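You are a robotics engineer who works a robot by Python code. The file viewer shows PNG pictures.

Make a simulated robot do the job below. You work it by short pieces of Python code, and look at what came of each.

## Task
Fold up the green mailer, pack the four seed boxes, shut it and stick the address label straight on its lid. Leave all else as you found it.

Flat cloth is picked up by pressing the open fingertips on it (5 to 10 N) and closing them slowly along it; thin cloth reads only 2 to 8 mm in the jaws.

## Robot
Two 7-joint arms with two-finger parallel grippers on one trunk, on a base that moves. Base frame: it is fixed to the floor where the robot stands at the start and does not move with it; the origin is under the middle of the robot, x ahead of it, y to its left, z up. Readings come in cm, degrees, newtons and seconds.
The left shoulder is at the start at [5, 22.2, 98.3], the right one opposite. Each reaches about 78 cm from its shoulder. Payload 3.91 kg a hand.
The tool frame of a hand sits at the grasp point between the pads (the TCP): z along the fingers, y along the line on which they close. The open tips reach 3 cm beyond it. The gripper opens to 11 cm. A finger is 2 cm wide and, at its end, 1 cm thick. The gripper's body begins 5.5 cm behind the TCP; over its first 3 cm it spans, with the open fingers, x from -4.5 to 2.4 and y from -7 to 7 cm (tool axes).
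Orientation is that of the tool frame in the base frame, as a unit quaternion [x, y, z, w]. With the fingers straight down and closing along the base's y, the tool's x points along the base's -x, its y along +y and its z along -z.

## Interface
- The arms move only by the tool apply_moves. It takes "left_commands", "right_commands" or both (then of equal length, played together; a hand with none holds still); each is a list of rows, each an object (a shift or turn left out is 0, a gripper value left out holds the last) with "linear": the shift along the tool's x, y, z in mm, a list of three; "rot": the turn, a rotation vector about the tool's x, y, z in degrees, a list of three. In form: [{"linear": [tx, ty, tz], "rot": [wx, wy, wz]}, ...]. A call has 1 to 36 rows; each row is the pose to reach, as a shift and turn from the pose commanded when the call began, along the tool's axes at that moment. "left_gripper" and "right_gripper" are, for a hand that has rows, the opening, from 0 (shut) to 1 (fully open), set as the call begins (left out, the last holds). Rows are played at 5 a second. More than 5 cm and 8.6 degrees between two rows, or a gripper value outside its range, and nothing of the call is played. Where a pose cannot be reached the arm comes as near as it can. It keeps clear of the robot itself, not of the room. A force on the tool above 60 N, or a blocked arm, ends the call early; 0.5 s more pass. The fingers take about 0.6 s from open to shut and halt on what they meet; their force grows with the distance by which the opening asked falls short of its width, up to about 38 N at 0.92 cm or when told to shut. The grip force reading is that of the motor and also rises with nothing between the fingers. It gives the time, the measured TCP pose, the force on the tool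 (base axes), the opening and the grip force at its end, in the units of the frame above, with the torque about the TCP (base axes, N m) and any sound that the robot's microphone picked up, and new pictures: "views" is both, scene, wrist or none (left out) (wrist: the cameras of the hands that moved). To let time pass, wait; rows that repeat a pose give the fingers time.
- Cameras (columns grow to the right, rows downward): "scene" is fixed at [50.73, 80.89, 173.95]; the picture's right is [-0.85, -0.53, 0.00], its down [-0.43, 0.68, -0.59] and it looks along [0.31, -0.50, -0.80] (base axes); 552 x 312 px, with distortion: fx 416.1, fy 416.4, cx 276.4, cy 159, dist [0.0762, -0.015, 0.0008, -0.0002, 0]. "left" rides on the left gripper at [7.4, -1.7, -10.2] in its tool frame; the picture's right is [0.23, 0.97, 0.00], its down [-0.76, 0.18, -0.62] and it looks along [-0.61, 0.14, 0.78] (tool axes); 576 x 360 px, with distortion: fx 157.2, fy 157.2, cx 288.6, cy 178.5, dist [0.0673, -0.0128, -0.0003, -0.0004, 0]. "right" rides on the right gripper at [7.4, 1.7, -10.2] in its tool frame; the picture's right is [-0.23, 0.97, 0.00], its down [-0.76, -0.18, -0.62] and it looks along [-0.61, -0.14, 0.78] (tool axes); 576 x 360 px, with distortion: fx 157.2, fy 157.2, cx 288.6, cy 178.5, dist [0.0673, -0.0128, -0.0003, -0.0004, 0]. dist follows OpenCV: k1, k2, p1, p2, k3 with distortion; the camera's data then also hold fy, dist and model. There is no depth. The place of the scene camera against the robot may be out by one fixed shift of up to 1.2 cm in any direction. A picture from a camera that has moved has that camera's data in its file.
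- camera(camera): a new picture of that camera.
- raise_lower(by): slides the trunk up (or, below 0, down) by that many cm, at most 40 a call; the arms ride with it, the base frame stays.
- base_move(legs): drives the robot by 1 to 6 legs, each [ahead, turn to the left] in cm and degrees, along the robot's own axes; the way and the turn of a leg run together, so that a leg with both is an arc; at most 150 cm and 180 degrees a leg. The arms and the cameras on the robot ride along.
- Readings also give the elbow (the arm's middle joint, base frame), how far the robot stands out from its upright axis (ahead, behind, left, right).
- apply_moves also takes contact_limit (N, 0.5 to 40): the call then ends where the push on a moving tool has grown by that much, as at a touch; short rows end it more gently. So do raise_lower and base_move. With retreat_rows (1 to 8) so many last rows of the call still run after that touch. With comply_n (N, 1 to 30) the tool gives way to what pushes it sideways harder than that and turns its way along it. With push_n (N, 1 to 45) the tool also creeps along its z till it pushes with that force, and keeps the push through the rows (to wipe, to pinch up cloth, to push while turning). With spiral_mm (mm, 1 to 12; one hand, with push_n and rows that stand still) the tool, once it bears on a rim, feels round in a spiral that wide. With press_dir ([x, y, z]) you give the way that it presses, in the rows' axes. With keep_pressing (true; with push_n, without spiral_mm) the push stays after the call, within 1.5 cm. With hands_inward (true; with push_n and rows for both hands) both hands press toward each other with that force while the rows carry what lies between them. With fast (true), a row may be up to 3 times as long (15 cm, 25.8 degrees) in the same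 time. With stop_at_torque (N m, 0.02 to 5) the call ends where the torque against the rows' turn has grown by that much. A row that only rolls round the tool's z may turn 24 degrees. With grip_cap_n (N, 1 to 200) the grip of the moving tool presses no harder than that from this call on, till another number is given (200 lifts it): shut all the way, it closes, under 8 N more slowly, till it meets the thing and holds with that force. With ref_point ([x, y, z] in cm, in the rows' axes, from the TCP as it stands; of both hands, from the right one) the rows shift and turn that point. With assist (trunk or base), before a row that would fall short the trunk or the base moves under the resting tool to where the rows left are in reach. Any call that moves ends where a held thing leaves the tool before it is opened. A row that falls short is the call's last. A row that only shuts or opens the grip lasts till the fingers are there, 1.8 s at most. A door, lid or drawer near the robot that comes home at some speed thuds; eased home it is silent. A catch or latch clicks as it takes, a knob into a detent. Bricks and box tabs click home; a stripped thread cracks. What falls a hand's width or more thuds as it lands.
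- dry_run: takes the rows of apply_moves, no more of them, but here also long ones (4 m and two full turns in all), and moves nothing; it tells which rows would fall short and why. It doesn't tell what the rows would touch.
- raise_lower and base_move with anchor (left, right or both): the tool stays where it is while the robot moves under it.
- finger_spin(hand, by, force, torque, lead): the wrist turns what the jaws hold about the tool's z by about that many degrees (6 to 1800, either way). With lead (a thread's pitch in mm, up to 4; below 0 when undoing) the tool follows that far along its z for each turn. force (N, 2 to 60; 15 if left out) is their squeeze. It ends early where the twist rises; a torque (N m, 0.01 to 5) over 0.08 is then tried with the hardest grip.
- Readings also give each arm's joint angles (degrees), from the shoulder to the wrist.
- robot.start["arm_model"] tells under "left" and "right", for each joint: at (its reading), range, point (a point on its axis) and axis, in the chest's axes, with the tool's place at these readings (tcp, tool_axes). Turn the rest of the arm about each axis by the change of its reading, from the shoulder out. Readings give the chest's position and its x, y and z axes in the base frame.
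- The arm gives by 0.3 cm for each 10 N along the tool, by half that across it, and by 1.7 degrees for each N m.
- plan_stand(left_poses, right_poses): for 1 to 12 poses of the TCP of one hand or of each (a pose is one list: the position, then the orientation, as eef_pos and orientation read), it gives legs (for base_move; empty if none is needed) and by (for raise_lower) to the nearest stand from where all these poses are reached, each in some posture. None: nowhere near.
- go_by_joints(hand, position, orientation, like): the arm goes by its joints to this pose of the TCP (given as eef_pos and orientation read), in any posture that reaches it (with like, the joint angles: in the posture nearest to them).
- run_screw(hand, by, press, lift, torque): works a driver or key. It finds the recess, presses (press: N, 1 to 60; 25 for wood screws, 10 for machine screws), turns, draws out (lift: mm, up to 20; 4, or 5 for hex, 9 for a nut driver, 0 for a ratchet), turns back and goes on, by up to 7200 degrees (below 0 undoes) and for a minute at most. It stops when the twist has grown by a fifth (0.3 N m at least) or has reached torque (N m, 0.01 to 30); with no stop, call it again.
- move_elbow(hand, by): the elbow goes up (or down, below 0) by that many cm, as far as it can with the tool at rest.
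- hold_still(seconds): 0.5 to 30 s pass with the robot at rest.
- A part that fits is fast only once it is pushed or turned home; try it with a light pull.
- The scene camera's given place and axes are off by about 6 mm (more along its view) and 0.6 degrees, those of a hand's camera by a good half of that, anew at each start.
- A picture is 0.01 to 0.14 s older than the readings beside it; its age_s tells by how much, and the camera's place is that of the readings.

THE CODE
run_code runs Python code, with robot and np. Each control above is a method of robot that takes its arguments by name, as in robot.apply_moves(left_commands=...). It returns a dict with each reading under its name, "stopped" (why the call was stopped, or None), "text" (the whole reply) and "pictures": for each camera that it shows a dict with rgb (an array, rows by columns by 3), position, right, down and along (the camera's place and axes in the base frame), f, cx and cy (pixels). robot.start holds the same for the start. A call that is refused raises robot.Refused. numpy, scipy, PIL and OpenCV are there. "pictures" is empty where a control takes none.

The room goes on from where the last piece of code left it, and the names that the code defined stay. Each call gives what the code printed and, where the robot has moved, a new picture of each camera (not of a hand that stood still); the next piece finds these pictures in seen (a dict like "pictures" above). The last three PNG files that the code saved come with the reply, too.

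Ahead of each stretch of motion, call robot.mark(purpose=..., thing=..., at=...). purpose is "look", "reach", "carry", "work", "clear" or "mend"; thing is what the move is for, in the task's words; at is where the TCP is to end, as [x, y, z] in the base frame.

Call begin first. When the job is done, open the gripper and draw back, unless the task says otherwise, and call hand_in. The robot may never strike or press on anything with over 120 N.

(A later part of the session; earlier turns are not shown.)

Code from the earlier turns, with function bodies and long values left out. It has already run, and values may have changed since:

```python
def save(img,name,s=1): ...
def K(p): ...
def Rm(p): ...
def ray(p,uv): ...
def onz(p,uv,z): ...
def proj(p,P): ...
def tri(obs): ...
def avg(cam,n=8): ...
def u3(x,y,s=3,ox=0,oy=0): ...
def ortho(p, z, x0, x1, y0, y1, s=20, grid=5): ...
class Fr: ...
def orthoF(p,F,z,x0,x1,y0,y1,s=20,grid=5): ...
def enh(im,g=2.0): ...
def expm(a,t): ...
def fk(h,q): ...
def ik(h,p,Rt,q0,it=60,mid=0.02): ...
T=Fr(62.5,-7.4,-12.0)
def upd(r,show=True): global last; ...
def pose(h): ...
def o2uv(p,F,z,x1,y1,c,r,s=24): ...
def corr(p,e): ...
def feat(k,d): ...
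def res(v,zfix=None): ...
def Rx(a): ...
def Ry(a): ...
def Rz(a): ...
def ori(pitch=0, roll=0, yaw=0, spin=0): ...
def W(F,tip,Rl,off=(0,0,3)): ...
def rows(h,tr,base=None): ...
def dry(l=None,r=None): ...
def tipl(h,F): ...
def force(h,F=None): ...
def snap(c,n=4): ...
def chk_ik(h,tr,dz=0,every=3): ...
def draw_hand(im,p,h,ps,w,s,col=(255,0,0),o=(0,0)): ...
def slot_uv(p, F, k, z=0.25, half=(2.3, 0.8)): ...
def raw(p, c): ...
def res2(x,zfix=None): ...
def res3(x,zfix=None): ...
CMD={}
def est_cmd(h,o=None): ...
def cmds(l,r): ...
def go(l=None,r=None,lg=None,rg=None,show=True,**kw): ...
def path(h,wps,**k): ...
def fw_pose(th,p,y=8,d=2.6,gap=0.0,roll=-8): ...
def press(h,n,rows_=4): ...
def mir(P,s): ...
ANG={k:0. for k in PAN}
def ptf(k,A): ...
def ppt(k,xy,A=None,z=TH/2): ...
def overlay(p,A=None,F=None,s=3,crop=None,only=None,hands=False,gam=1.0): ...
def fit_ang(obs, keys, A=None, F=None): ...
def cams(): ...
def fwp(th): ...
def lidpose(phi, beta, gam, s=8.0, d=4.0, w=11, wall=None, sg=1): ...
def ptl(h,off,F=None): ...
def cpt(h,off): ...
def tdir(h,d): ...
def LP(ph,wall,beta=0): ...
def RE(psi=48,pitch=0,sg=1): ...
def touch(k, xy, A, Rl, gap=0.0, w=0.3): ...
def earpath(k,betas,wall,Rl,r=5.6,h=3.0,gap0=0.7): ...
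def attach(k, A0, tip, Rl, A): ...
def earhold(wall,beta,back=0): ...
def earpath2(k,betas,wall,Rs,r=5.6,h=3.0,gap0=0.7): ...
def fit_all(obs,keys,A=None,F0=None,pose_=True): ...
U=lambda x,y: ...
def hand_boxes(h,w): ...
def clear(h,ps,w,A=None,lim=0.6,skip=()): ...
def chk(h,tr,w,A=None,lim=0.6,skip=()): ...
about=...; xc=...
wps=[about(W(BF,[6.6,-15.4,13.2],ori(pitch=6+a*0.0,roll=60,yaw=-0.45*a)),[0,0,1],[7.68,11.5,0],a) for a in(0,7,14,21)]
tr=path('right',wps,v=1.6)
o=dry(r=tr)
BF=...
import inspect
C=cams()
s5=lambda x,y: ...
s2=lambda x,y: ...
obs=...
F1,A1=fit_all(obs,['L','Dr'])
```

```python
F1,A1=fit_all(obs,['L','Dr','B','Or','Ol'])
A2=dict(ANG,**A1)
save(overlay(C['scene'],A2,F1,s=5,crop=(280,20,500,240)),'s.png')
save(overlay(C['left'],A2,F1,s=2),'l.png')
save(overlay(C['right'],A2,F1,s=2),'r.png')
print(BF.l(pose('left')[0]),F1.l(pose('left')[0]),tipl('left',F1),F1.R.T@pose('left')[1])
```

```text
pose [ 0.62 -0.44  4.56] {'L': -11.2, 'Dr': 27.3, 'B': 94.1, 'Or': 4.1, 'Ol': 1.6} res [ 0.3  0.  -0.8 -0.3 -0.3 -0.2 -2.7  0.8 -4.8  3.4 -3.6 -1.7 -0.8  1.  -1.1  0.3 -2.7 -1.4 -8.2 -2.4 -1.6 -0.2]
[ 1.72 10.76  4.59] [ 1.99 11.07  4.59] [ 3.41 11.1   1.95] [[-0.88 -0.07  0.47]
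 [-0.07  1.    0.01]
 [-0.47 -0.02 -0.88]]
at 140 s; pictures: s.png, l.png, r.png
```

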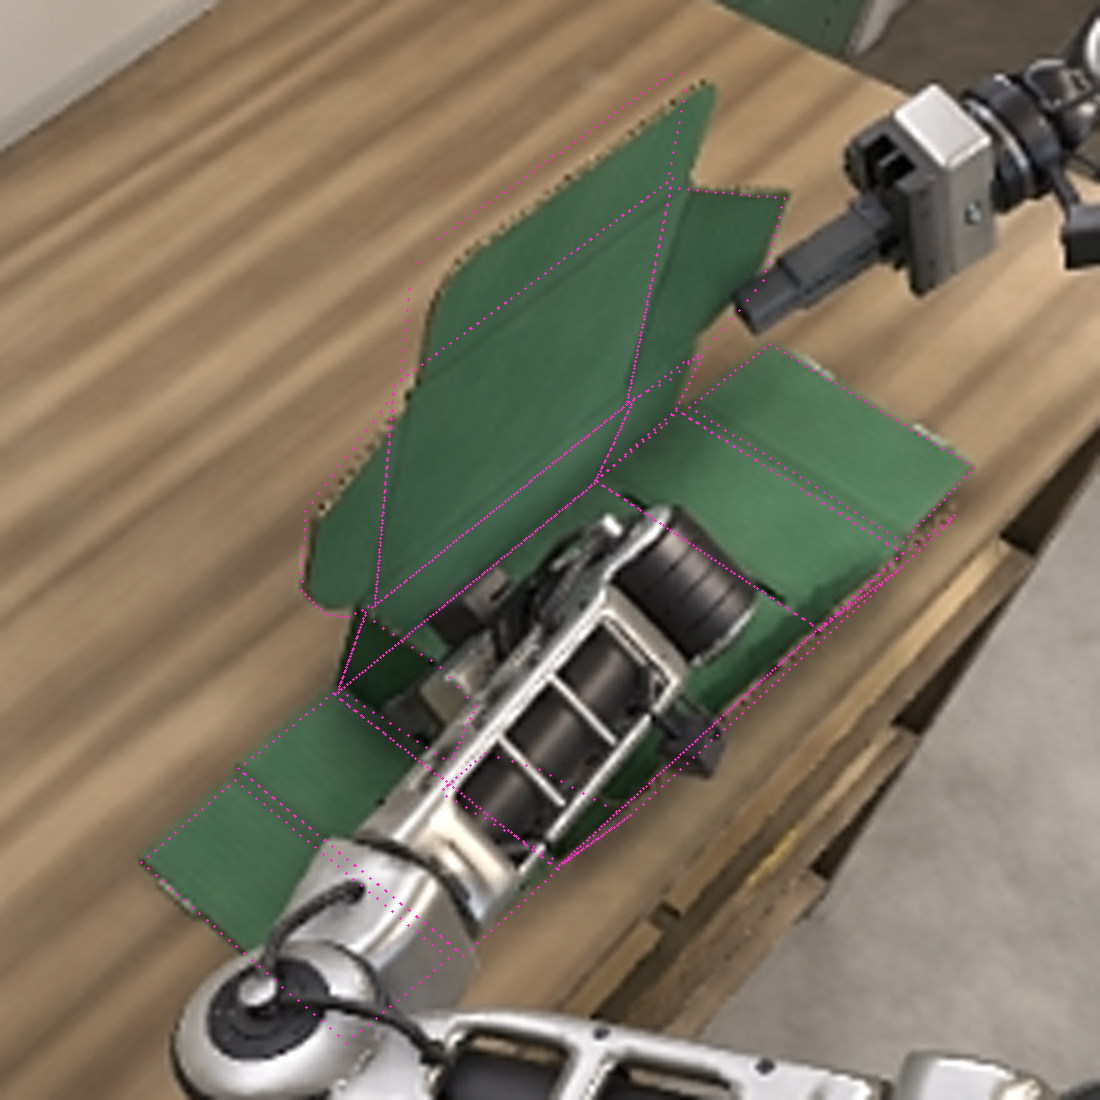

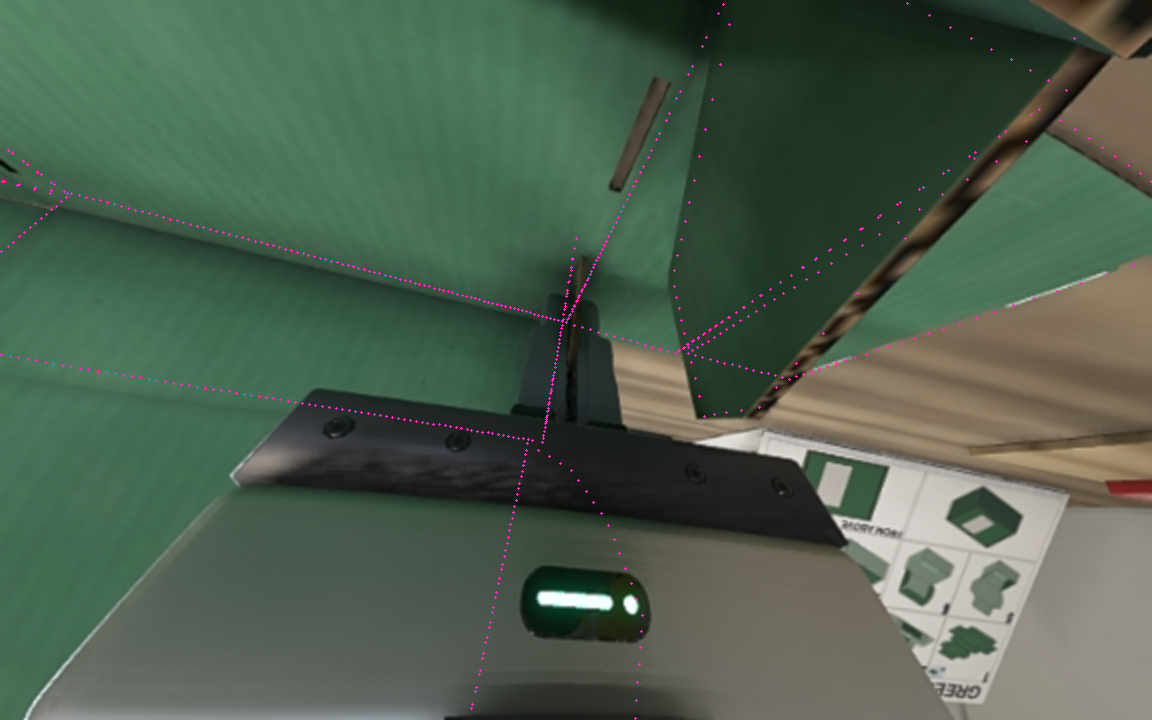

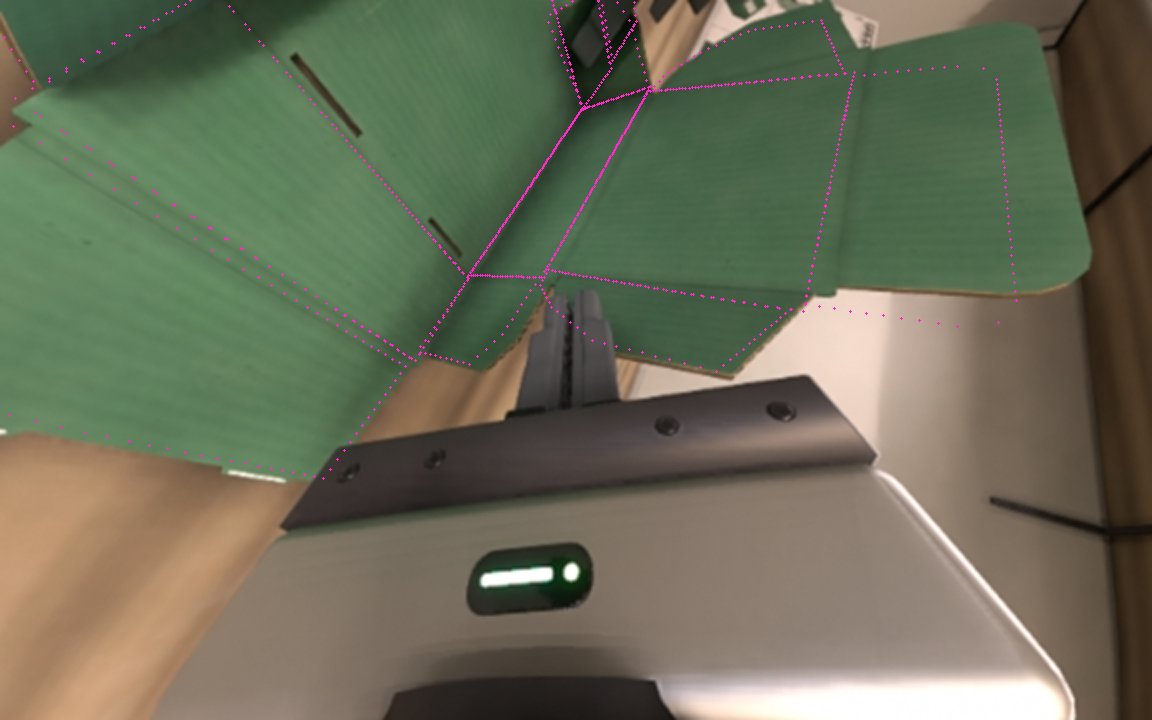

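```python
s5b=lambda x,y:u3(x,y,5,280,20)
obs=[(C['scene'],'Il',(7.07,27.73),s5(290,962)),
(C['scene'],'Ir',(7.07,-27.73),s5(924,445)),(C['scene'],'Ir',(-7.07,-27.73),s5(1126,568)),
(C['scene'],'base',(-4,-11.13),s5(920,692)),
(C['scene'],'Dr',(27.3,-17.58),s5(938,293)),
(C['scene'],'K',[(37.45,-9),(37.45,9)],s5b(580,175)),
(C['right'],'base',(-4,-11.13),s2(326,95)),(C['right'],'base',(4,-11.13),s2(445,236)),(C['right'],'Dr',(27.3,-17.58),s2(732,376)),
(C['right'],'L',(30.36,10.77),s2(868,48)),(C['right'],'L',[(30.36,-11),(30.36,11)],s2(838,260)),(C['right'],'L',[(15.3,-10.77),(30.36,-10.77)],s2(760,288)),
(C['right'],'B',[(15.3,-11),(15.3,11)],s2(600,200)),(C['right'],'B',(7.68,-11.5),s2(472,280)),(C['right'],'B',(7.68,11.5),s2(583,108)),
(C['left'],'B',[(15.3,-11),(15.3,11)],s2(150,393)),(C['left'],'B',[(7.68,-11),(7.68,11)],s2(300,265)),(C['left'],'B',(7.68,-11.5),s2(55,208)),
(C['left'],'base',(-4,11.13),s2(640,134))]
F1,A1=fit_all(obs,['L','Dr','B','K','Or'])
A2=dict(ANG,**A1)
save(overlay(C['scene'],A2,F1,s=5,crop=(280,20,500,240)),'s.png')
save(overlay(C['left'],A2,F1,s=2),'l.png')
save(overlay(C['right'],A2,F1,s=2),'r.png')
print(tipl('left',F1),F1.R.T@pose('left')[1]);print(T.l(F1.o),F1.a-T.a)
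```

```text
pose [ 0.65 -0.46  4.5 ] {'L': -0.6, 'Dr': 21.2, 'B': 90.2, 'K': -2.2, 'Or': 4.1} res [  0.    0.8  -0.8  -0.3  -0.3  -0.2  -2.7   0.7   0.3   1.6  -0.   -0.   -1.    0.6  -2.7  -1.2 -12.9  -1.   -2.5   0.8  -8.7  -1.8  -0.1   2.   -3.2  -1.8
  -1.9  -2.4  -1.2   1.    0.9  -5.6   1.5  -5.7   8.   -7.4  -2.1   0.5]
[ 3.37 11.13  1.95] [[-0.88 -0.07  0.47]
 [-0.07  1.    0.01]
 [-0.47 -0.02 -0.88]]
[-4.71  8.92  0.  ] -3.28980174253007
at 140 s; pictures: s.png, l.png, r.png
```

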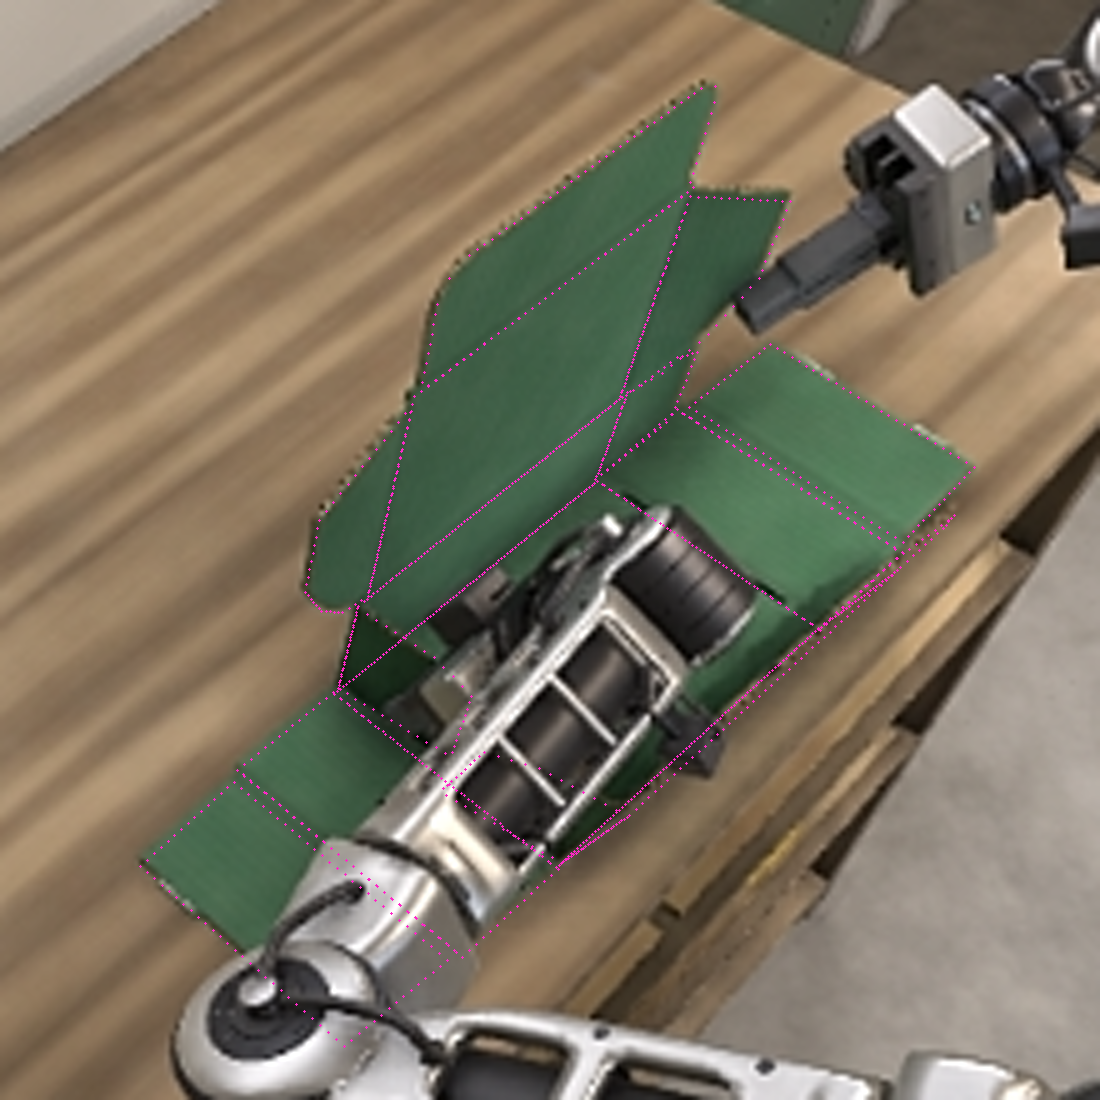

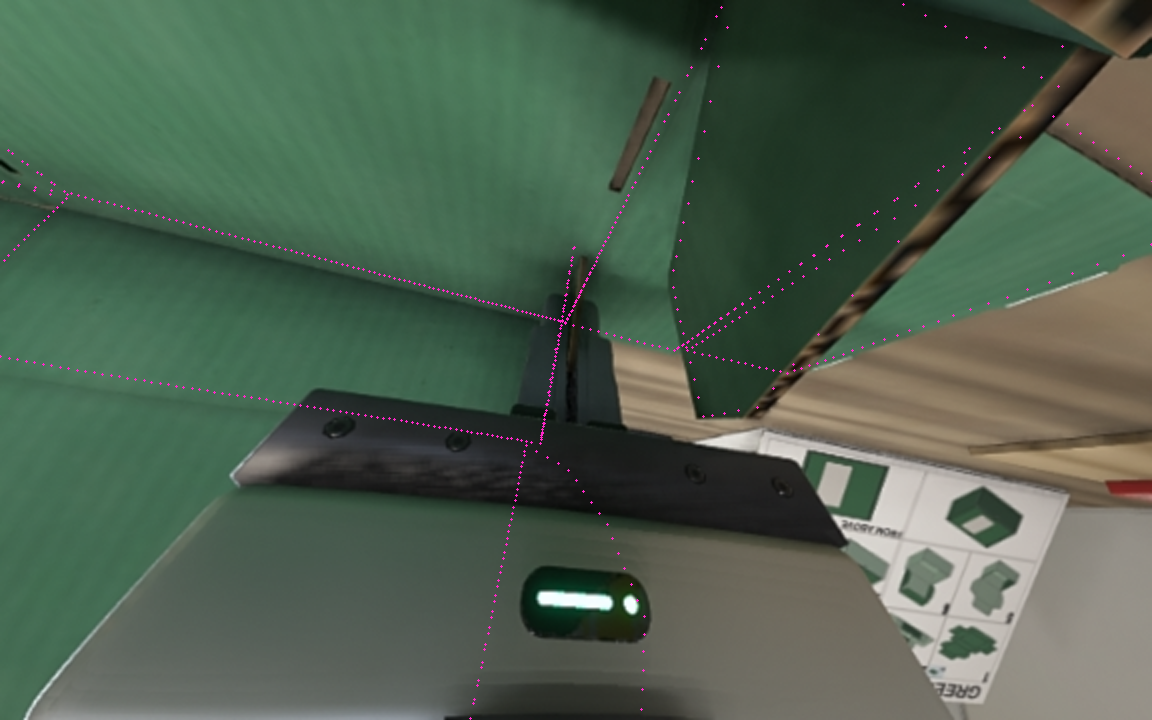

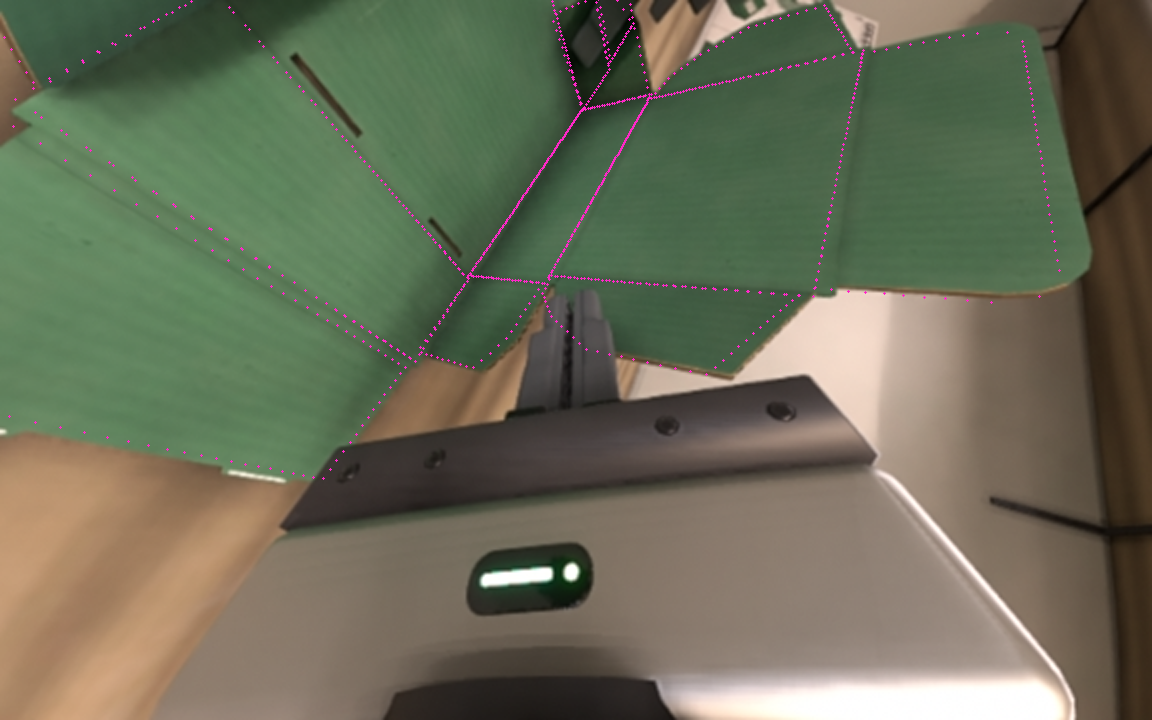

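```python
BF=F1;ANG.update(B=90.2,L=-0.6,Dr=21,K=-2,EBl=94)
print(xc(), CMD['left'][0]-pose('left')[0])
robot.mark(purpose='work',thing='green mailer (hold it down)',at=CMD['left'][0].round(1).tolist())
c0=CMD['left']
tr=[about(about(c0,[0,-1,0],[7.68,0,0.13],1.5*u),[1,0,0],[0,11.5,0.1],1.5*u) for u in (0.34,0.67,1,1,1)]
o=go(l=tr,push_n=25,press_dir=tdir('left',[0,0,-1]),keep_pressing=True)
print(xc(),BF.R.T@pose('left')[1])
```

```text
(np.float64(6.74810058110959), np.float64(14.265817938718401)) [ 0.04 -0.01 -0.18]
t=141.3  {'left_still pressing with': 25}
  l tip [ 3.38 11.01  1.85] z [ 0.49  0.03 -0.87] F [ 1.5  1.3 25.2] mean [ 1.29  2.29 25.94] T [0.24 0.44 0.12] w 0.22 g 38.5
  r tip [  4.51 -15.36  13.14] z [ 0.31  0.81 -0.49] F [-0.2 -0.1 -0.2] mean [-0.04  0.01 -0.55] T [-0.   -0.03  0.  ] w 0.21 g 0.1
(np.float64(0.008997510737859038), np.float64(11.49625399003336)) [[-0.87 -0.07  0.49]
 [-0.06  1.    0.03]
 [-0.49 -0.01 -0.87]]
at 141 s; pictures: scene
```

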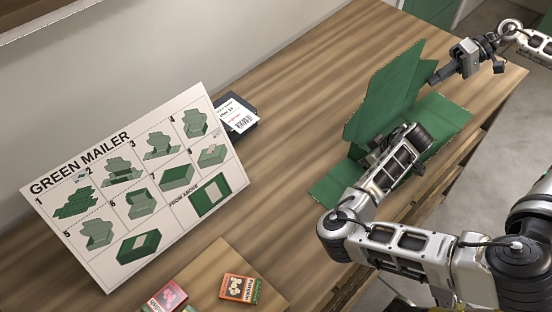

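```python
C=cams()
bet=[0,12,28,46,66,88,110,128,140]
Rs=[ori(pitch=p,roll=r,spin=s) for p,r,s in zip([0,0,3,6,10,14,18,22,22],[50]*9,[-18,-18,-16,-13,-10,-7,-4,0,0])]
ep=earpath2('EBr',bet,[91.5]*len(bet),Rs,r=5.7,h=3.2,gap0=0.9)
for b,p in zip(bet,ep):
    print(b,BF.l(p[0]+3*p[1][:,2]).round(1),clear('right',p,0.3,dict(ANG,B=91.5,EBr=b),lim=1.2))
ap=[W(BF,[4.2,-20.0,9.5],ori(pitch=10,roll=55,spin=-12)),W(BF,[8.0,-21.3,5.5],ori(pitch=3,roll=52,spin=-17)),W(BF,[9.9,-20,4],Rs[0]),ep[0]]
tr1=path('right',ap)
chk('right',tr1,0.3,dict(ANG,B=91.5),lim=1.2)
tr2=path('right',ep[1:],start=ep[0],v=1.3,w=4)
print(len(tr1),len(tr2))
chk_ik('right',tr1+tr2,every=4)
save(overlay(C['right'],dict(ANG,B=91.5),BF,s=2),'r.png')
```

```text
0 [  9.8 -17.2   3.4] ['EBr/tip 0.8']
12 [  7.6 -17.3   3.3] ['EBr/tip -0.1']
28 [  5.8 -17.    3.3] ['EBr/tip -0.1']
46 [  4.3 -16.3   3.2] ['EBr/tip 0.0']
66 [  2.9 -14.9   3.2] ['EBr/tip 0.1']
88 [  1.9 -12.8   3.2] ['EBr/tip 0.1']
110 [  1.9 -10.4   3.2] ['EBr/tip 0.0']
128 [ 2.5 -8.8  3.2] ['EFr/cam 1.0', 'EBr/tip -0.0']
140 [ 3.1 -7.8  3.2] ['EFr/cam 0.8', 'EBr/tip 0.0']
 row 0 [  4.2 -17.3  12. ] ['Dr/tip 0.5']
 row 6 [  9.8 -17.2   3.4] ['EBr/tip 0.8']
7 15
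0 [  17.   61.  -13.   94.  -65.   71. -159.] err 0.0 0.0 elbow [-37. -28.  21.]
4 [  44.   45.  -31.   54.  -77.   93. -167.] err 0.0 0.0 elbow [-27. -23.  20.]
8 [  41.   45.  -33.   61.  -77.   89. -162.] err 0.0 0.0 elbow [-27. -23.  19.]
12 [  25.   54.  -27.   83.  -74.   76. -161.] err 0.0 0.0 elbow [-34. -26.  19.]
16 [  12.   57.  -22.  101.  -78.   59. -159.] err 0.0 0.0 elbow [-38. -27.  18.]
20 [  10.   55.  -24.  108.  -90.   48. -155.] err 0.0 0.0 elbow [-38. -26.  17.]
21 [  11.   54.  -25.  108.  -91.   49. -154.] err 0.0 0.0 elbow [-38. -25.  17.]
at 141 s; pictures: r.png
```

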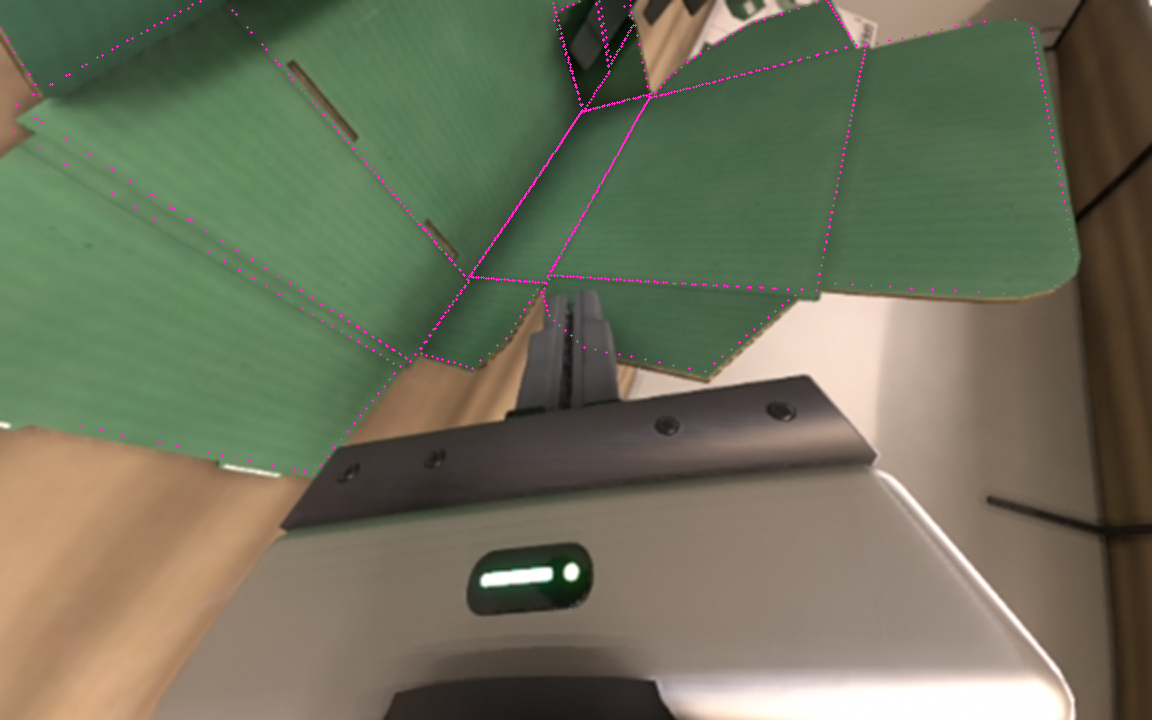

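```python
ANG.update(B=91.5)
robot.mark(purpose='reach',thing='right back ear of the mailer',at=ep[0][0].round(1).tolist())
o=go(r=tr1)
robot.mark(purpose='work',thing='right back ear of the mailer',at=ep[-1][0].round(1).tolist())
tr2=path('right',ep[1:5],v=1.3,w=4,ease=False)
o=go(r=tr2,contact_limit=6)
C=cams()
A=dict(ANG,EBr=66)
save(overlay(C['scene'],A,BF,s=5,crop=(280,20,500,240)),'s.png')
save(overlay(C['right'],A,BF,s=2),'r.png')
```

```text
t=143.2  {'left_still pressing with': 25}
  l tip [ 3.38 11.01  1.84] z [ 0.49  0.03 -0.87] F [ 0.5  1.2 25.9] mean None T [0.28 0.41 0.08] w 0.22 g 38.0
  r tip [  9.87 -17.2    3.4 ] z [-0.    0.77 -0.64] F [-0.7  0.2  0.5] mean None T [ 0.01 -0.03 -0.01] w 0.21 g 0.2
t=147.3  {'left_still pressing with': 25}
  l tip [ 3.37 11.    1.84] z [ 0.49  0.03 -0.87] F [ 1.2  2.4 24.7] mean None T [0.23 0.38 0.07] w 0.22 g 37.9
  r tip [  2.92 -14.93   3.12] z [ 0.17  0.76 -0.63] F [-0.1 -0.4 -1. ] mean None T [ 0.01 -0.02  0.03] w 0.21 g 0.0
at 147 s; pictures: scene, right, s.png, r.png
```

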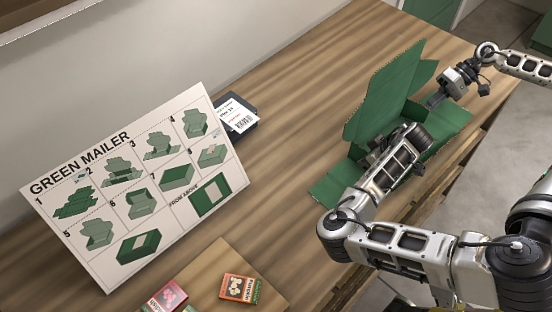

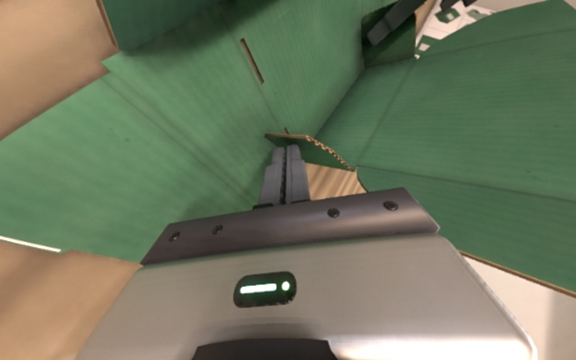

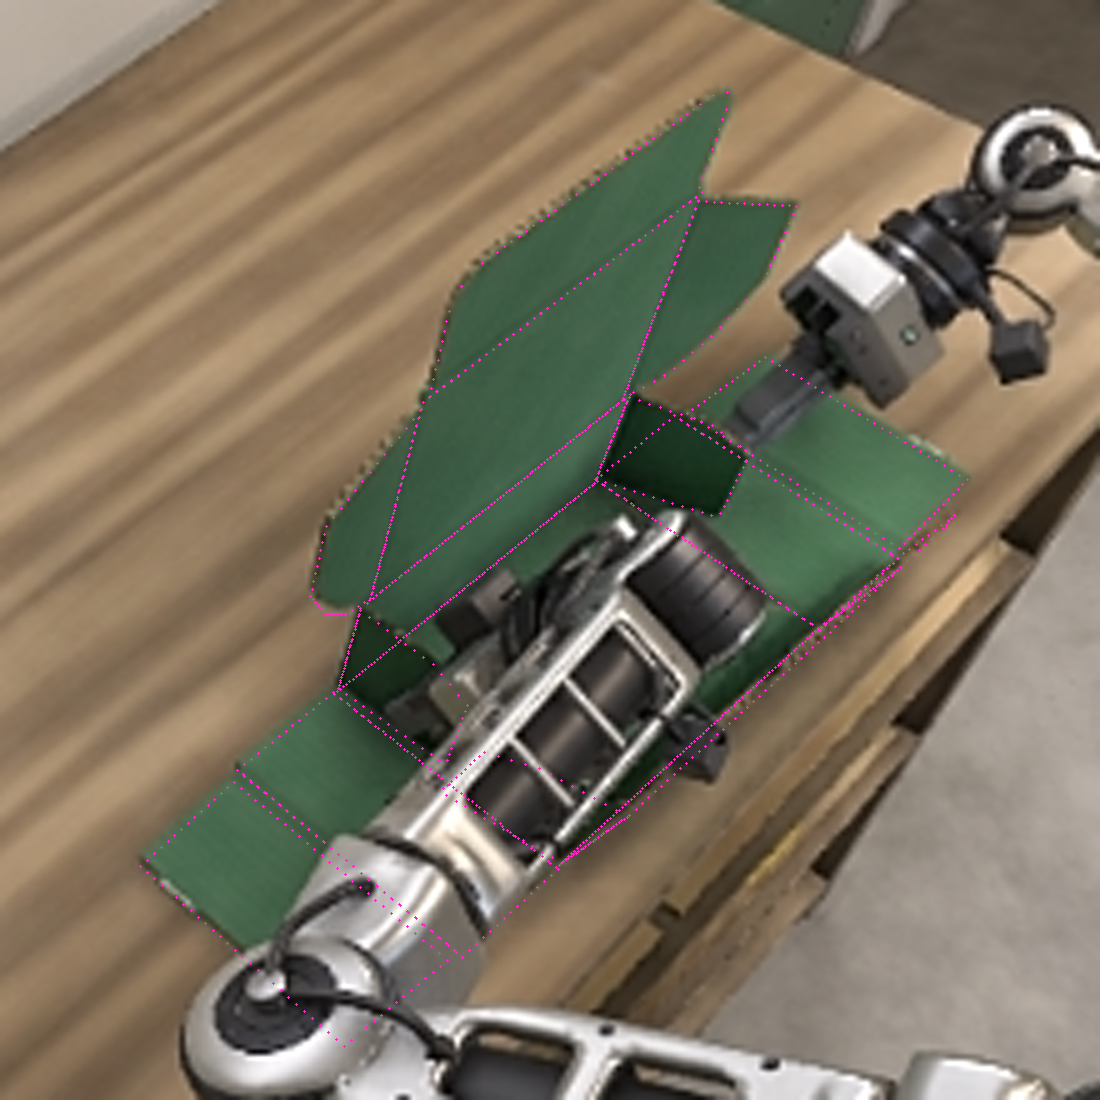

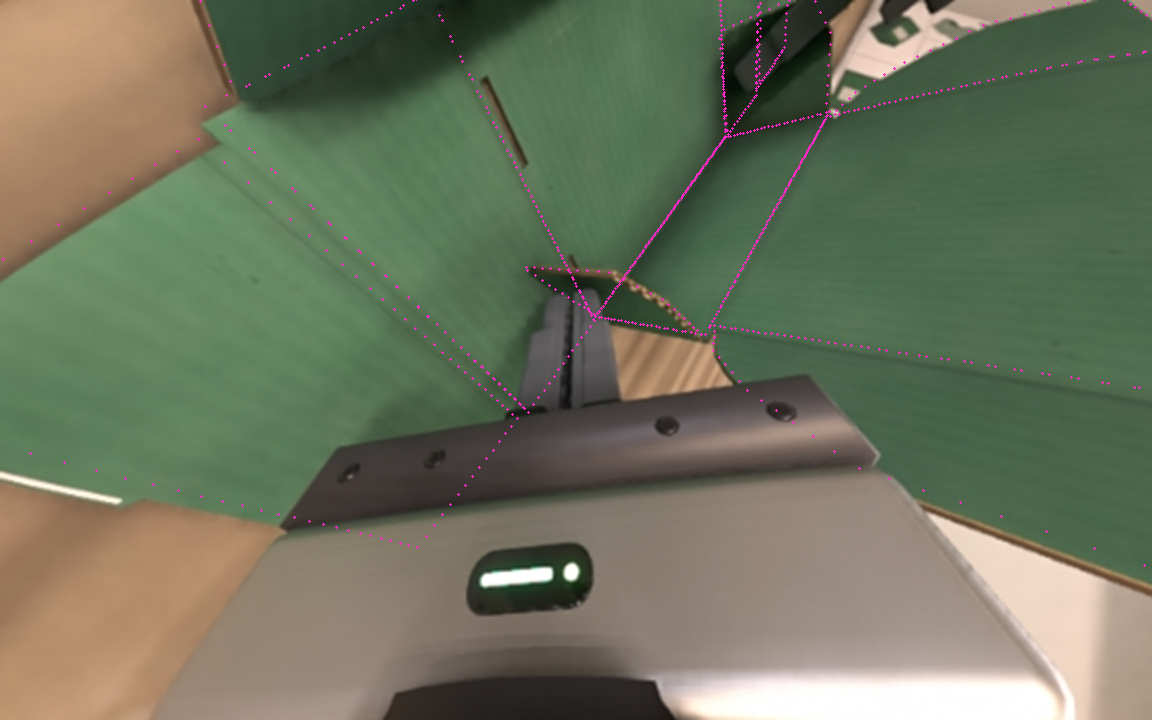

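```python
tr2=path('right',ep[5:],v=1.5,w=4,ease=False)
betF=[0,12,28,46,66,88,110,128,140]
RsF=[ori(pitch=p,roll=r,spin=s) for p,r,s in zip([0,0,0,0,0,0,0,0,0],[48,48,48,48,47,46,45,45,45],[0]*9)]
wallF=[73,76,78,78,77,75,74,73,73]
fp=earpath2('EFr',betF,wallF,RsF,r=5.7,h=3.2,gap0=1.2)
for b,wl,p in zip(betF,wallF,fp):
    print(b,BF.l(p[0]+3*p[1][:,2]).round(1),clear('right',p,0.3,dict(ANG,EBr=70,F=wl,EFr=b),lim=1.2))
ap=[W(BF,[0.5,-11.5,4.0],ori(pitch=18,roll=50)),W(BF,[-2.0,-17,5.0],ori(pitch=10,roll=50)),W(BF,[-6,-21.3,5],ori(pitch=3,roll=49)),W(BF,[-10.0,-21.0,4],RsF[0]),fp[0]]
tr3=path('right',ap,start=ep[-1])
chk('right',tr3,0.3,dict(ANG,EBr=70),lim=1.2)
tr4=path('right',fp[1:],start=fp[0],v=1.4,w=4)
print(len(tr2),len(tr3),len(tr4))
chk_ik('right',tr2+tr3+tr4,every=4)
dry(r=tr2+tr3+tr4[:36-len(tr2)-len(tr3)])
```

```text
0 [-10.9 -17.2   2.5] ['EFr/fin 0.3']
12 [ -8.6 -17.4   3.2] ['EFr/fin -0.3']
28 [ -6.9 -17.2   3.6] ['EFr/tip -0.0']
46 [ -5.3 -16.5   3.9] ['EFr/tip 0.0']
66 [ -3.8 -15.    4.3] ['EFr/tip 0.0']
88 [ -3.  -12.6   4.7] ['EFr/tip -0.0']
110 [ -3.1 -10.6   4.8] ['EFr/tip 0.0']
128 [-3.7 -8.9  4.7] ['EFr/tip 0.1']
140 [-4.3 -7.9  4.5] ['EFr/tip 0.0']
 row 0 [ 2.  -9.3  3.5] ['EBr/fin -0.6']
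 row 1 [  0.7 -11.1   3.9] ['EBr/fin -0.4']
 row 2 [ -0.4 -13.4   4.4] ['EBr/tip -0.0']
 row 8 [-10.5 -19.2   3.2] ['EFr/tip 0.3']
 row 9 [-10.9 -17.2   2.5] ['EFr/fin 0.3']
6 10 14
0 [  14.   57.  -22.   96.  -76.   64. -160.] err 0.0 0.0 elbow [-37. -26.  19.]
4 [   9.   55.  -23.  108.  -89.   49. -156.] err 0.0 0.0 elbow [-39. -26.  17.]
8 [   4.   63.  -17.  106.  -75.   57. -166.] err 0.0 0.0 elbow [-40. -28.  20.]
12 [  -2.   38.   22.  100.  -90.  109. -172.] err 0.0 0.1 elbow [-42. -21.  11.]
16 [ -10.   38.   17.  108.  -90.  101. -170.] err 0.0 0.0 elbow [-45. -21.  11.]
20 [   1.   43.    7.  102.  -87.   97. -167.] err 0.0 0.0 elbow [-41. -22.  13.]
24 [  10.   44.   -4.  102.  -89.   93. -160.] err 0.0 0.0 elbow [-37. -22.  13.]
28 [  11.   44.  -11.  109.  -92.   87. -153.] err 0.0 0.0 elbow [-37. -22.  13.]
29 [  10.   44.  -11.  110.  -92.   86. -152.] err 0.0 0.0 elbow [-37. -22.  13.]
dry: every row is in reach
at 147 s; pictures: scene
```

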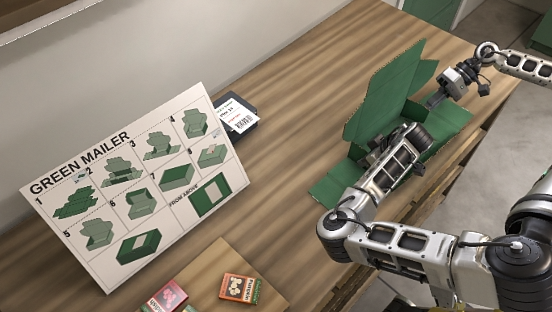

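```python
RsF=[ori(pitch=p,roll=r,spin=s) for p,r,s in zip([12,10,6,3,0,0,0,0,0],[48,48,48,48,47,46,45,45,45],[-4,-4,-3,-2,0,0,0,0,0])]
fp=earpath2('EFr',betF,wallF,RsF,r=5.7,h=3.2,gap0=1.2)
for b,wl,p in zip(betF,wallF,fp):
    print(b,BF.l(p[0]+3*p[1][:,2]).round(1),clear('right',p,0.3,dict(ANG,EBr=70,F=wl,EFr=b),lim=1.2))
ap=[W(BF,[1.6,-12.5,3.6],ori(pitch=18,roll=50)),W(BF,[-1.5,-18,4.5],ori(pitch=14,roll=50,spin=-3)),W(BF,[-6,-21.5,4.5],ori(pitch=12,roll=49,spin=-4)),W(BF,[-10.2,-21.0,3.6],RsF[0]),fp[0]]
tr3=path('right',ap,start=ep[-1])
chk('right',tr3,0.3,dict(ANG,EBr=70),lim=0.8)
d=dry(r=tr2+tr3)
if 'every row' in d['text']:
    robot.mark(purpose='work',thing='right back ear of the mailer',at=ep[-1][0].round(1).tolist())
    o=go(r=tr2)
    if not o['stopped'] and np.linalg.norm(force('right'))<5:
        robot.mark(purpose='reach',thing='right front ear of the mailer',at=fp[0][0].round(1).tolist())
        o=go(r=path('right',ap))
C=cams()
ANG.update(EBr=70)
save(overlay(C['scene'],ANG,BF,s=5,crop=(280,20,500,240)),'s.png')
save(overlay(C['right'],ANG,BF,s=2),'r.png')
```

```text
0 [-11.  -17.2   2.5] ['EFr/fin 0.9']
12 [ -8.6 -17.4   3.2] ['EFr/tip -0.0']
28 [ -6.9 -17.2   3.6] ['EFr/tip -0.1']
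46 [ -5.3 -16.4   3.9] ['EFr/tip 0.0']
66 [ -3.8 -15.    4.3] ['EFr/tip 0.0']
88 [ -3.  -12.6   4.7] ['EFr/tip -0.0']
110 [ -3.1 -10.6   4.8] ['EFr/tip 0.0']
128 [-3.7 -8.9  4.7] ['EFr/tip 0.1']
140 [-4.3 -7.9  4.5] ['EFr/tip 0.0']
 row 0 [ 2.7 -9.5  3.3] ['EBr/fin -0.9']
 row 1 [  2.  -11.4   3.5] ['EBr/fin -0.8']
 row 2 [  1.1 -13.6   3.8] ['EBr/tip -0.6']
 row 9 [-10.7 -19.1   3. ] ['EFr/tip 0.6']
dry: every row is in reach
t=149.7  {'left_still pressing with': 25}
  l tip [ 3.39 11.33  1.83] z [ 0.5   0.04 -0.87] F [ 1.6  8.7 25. ] mean None T [0.14 0.21 0.2 ] w 0.22 g 38.0
  r tip [ 3.14 -7.64  3.1 ] z [ 0.37  0.71 -0.6 ] F [-0.6  0.3  0.2] mean None T [-0.01  0.02  0.06] w 0.21 g 0.0
t=152.2  {'left_still pressing with': 25}
  l tip [ 3.39 11.31  1.83] z [ 0.5   0.04 -0.87] F [ 0.4  7.8 25.7] mean None T [0.12 0.16 0.23] w 0.22 g 38.3
  r tip [-10.9  -17.27   2.3 ] z [ 0.21  0.73 -0.65] F [-0.2 -0.1  0.3] mean None T [-0.05  0.02 -0.01] w 0.21 g 0.0
at 152 s; pictures: scene, right, s.png, r.png
```

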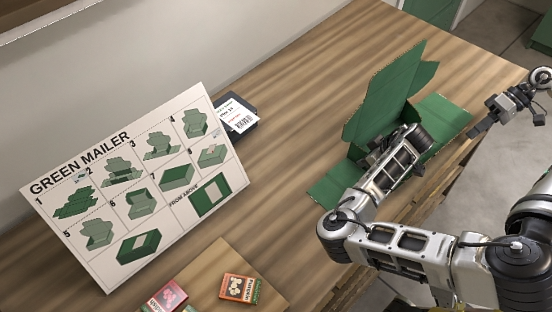

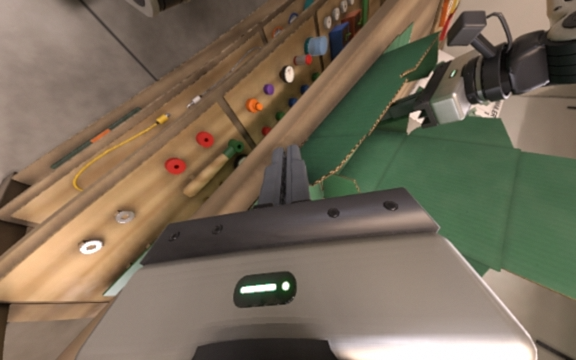

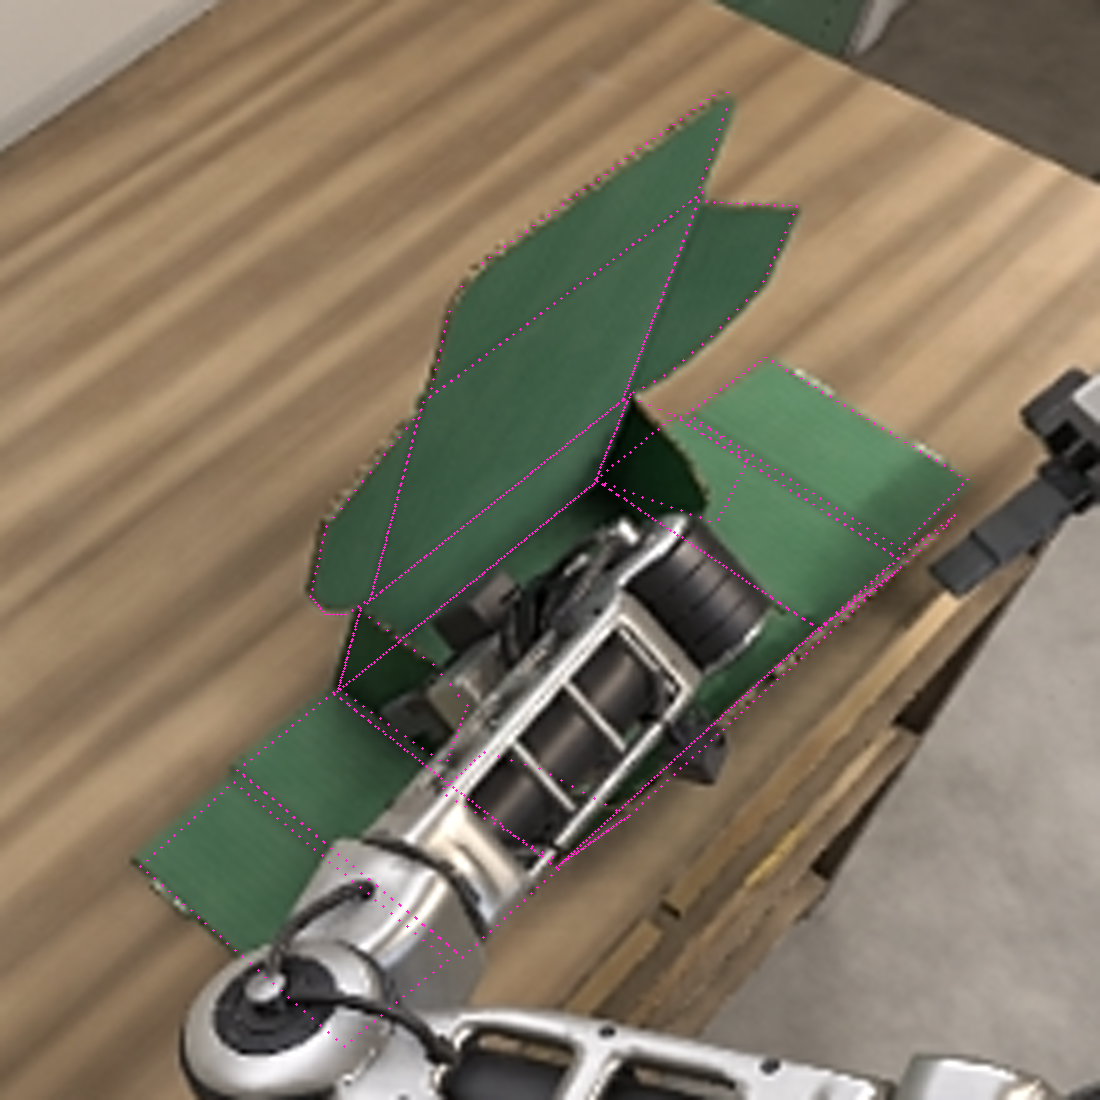

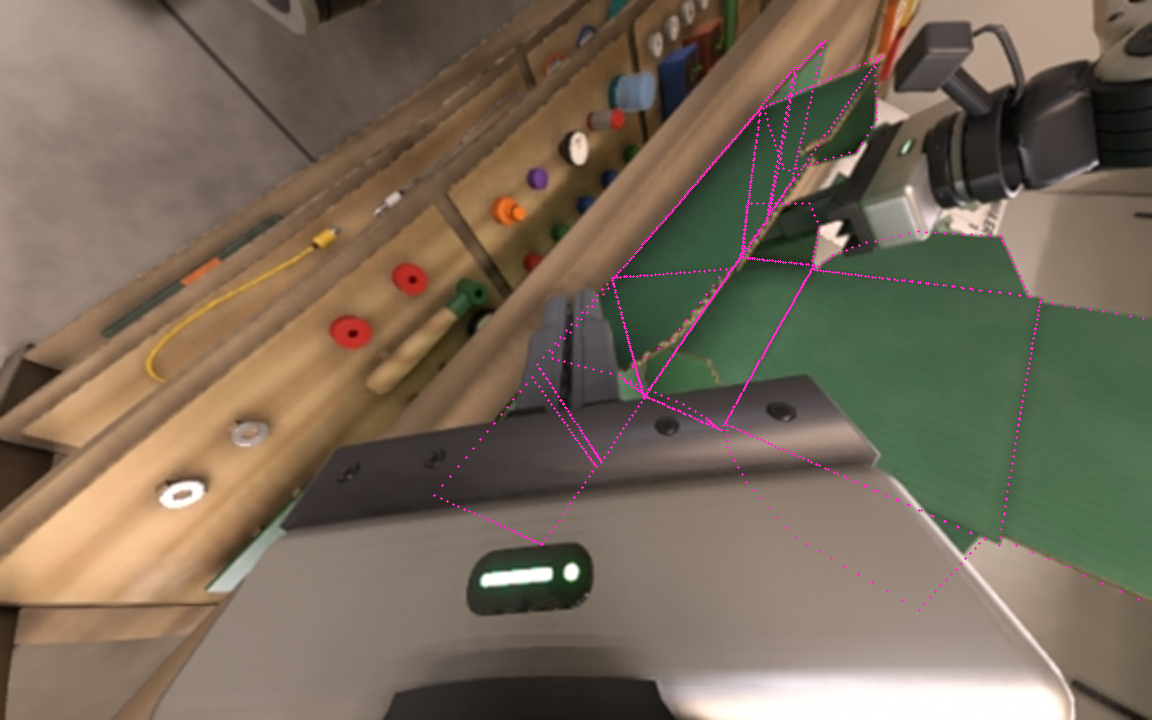

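```python
im=C['scene']['rgb'][70:160,370:460]
save(enh(im,1.6),'s.png',10)
im=C['right']['rgb'][140:220,290:390]
save(enh(im,1.6),'r.png',9)
save(C['left']['rgb'],'l.png',2)
```

```text
at 152 s; pictures: s.png, r.png, l.png
```

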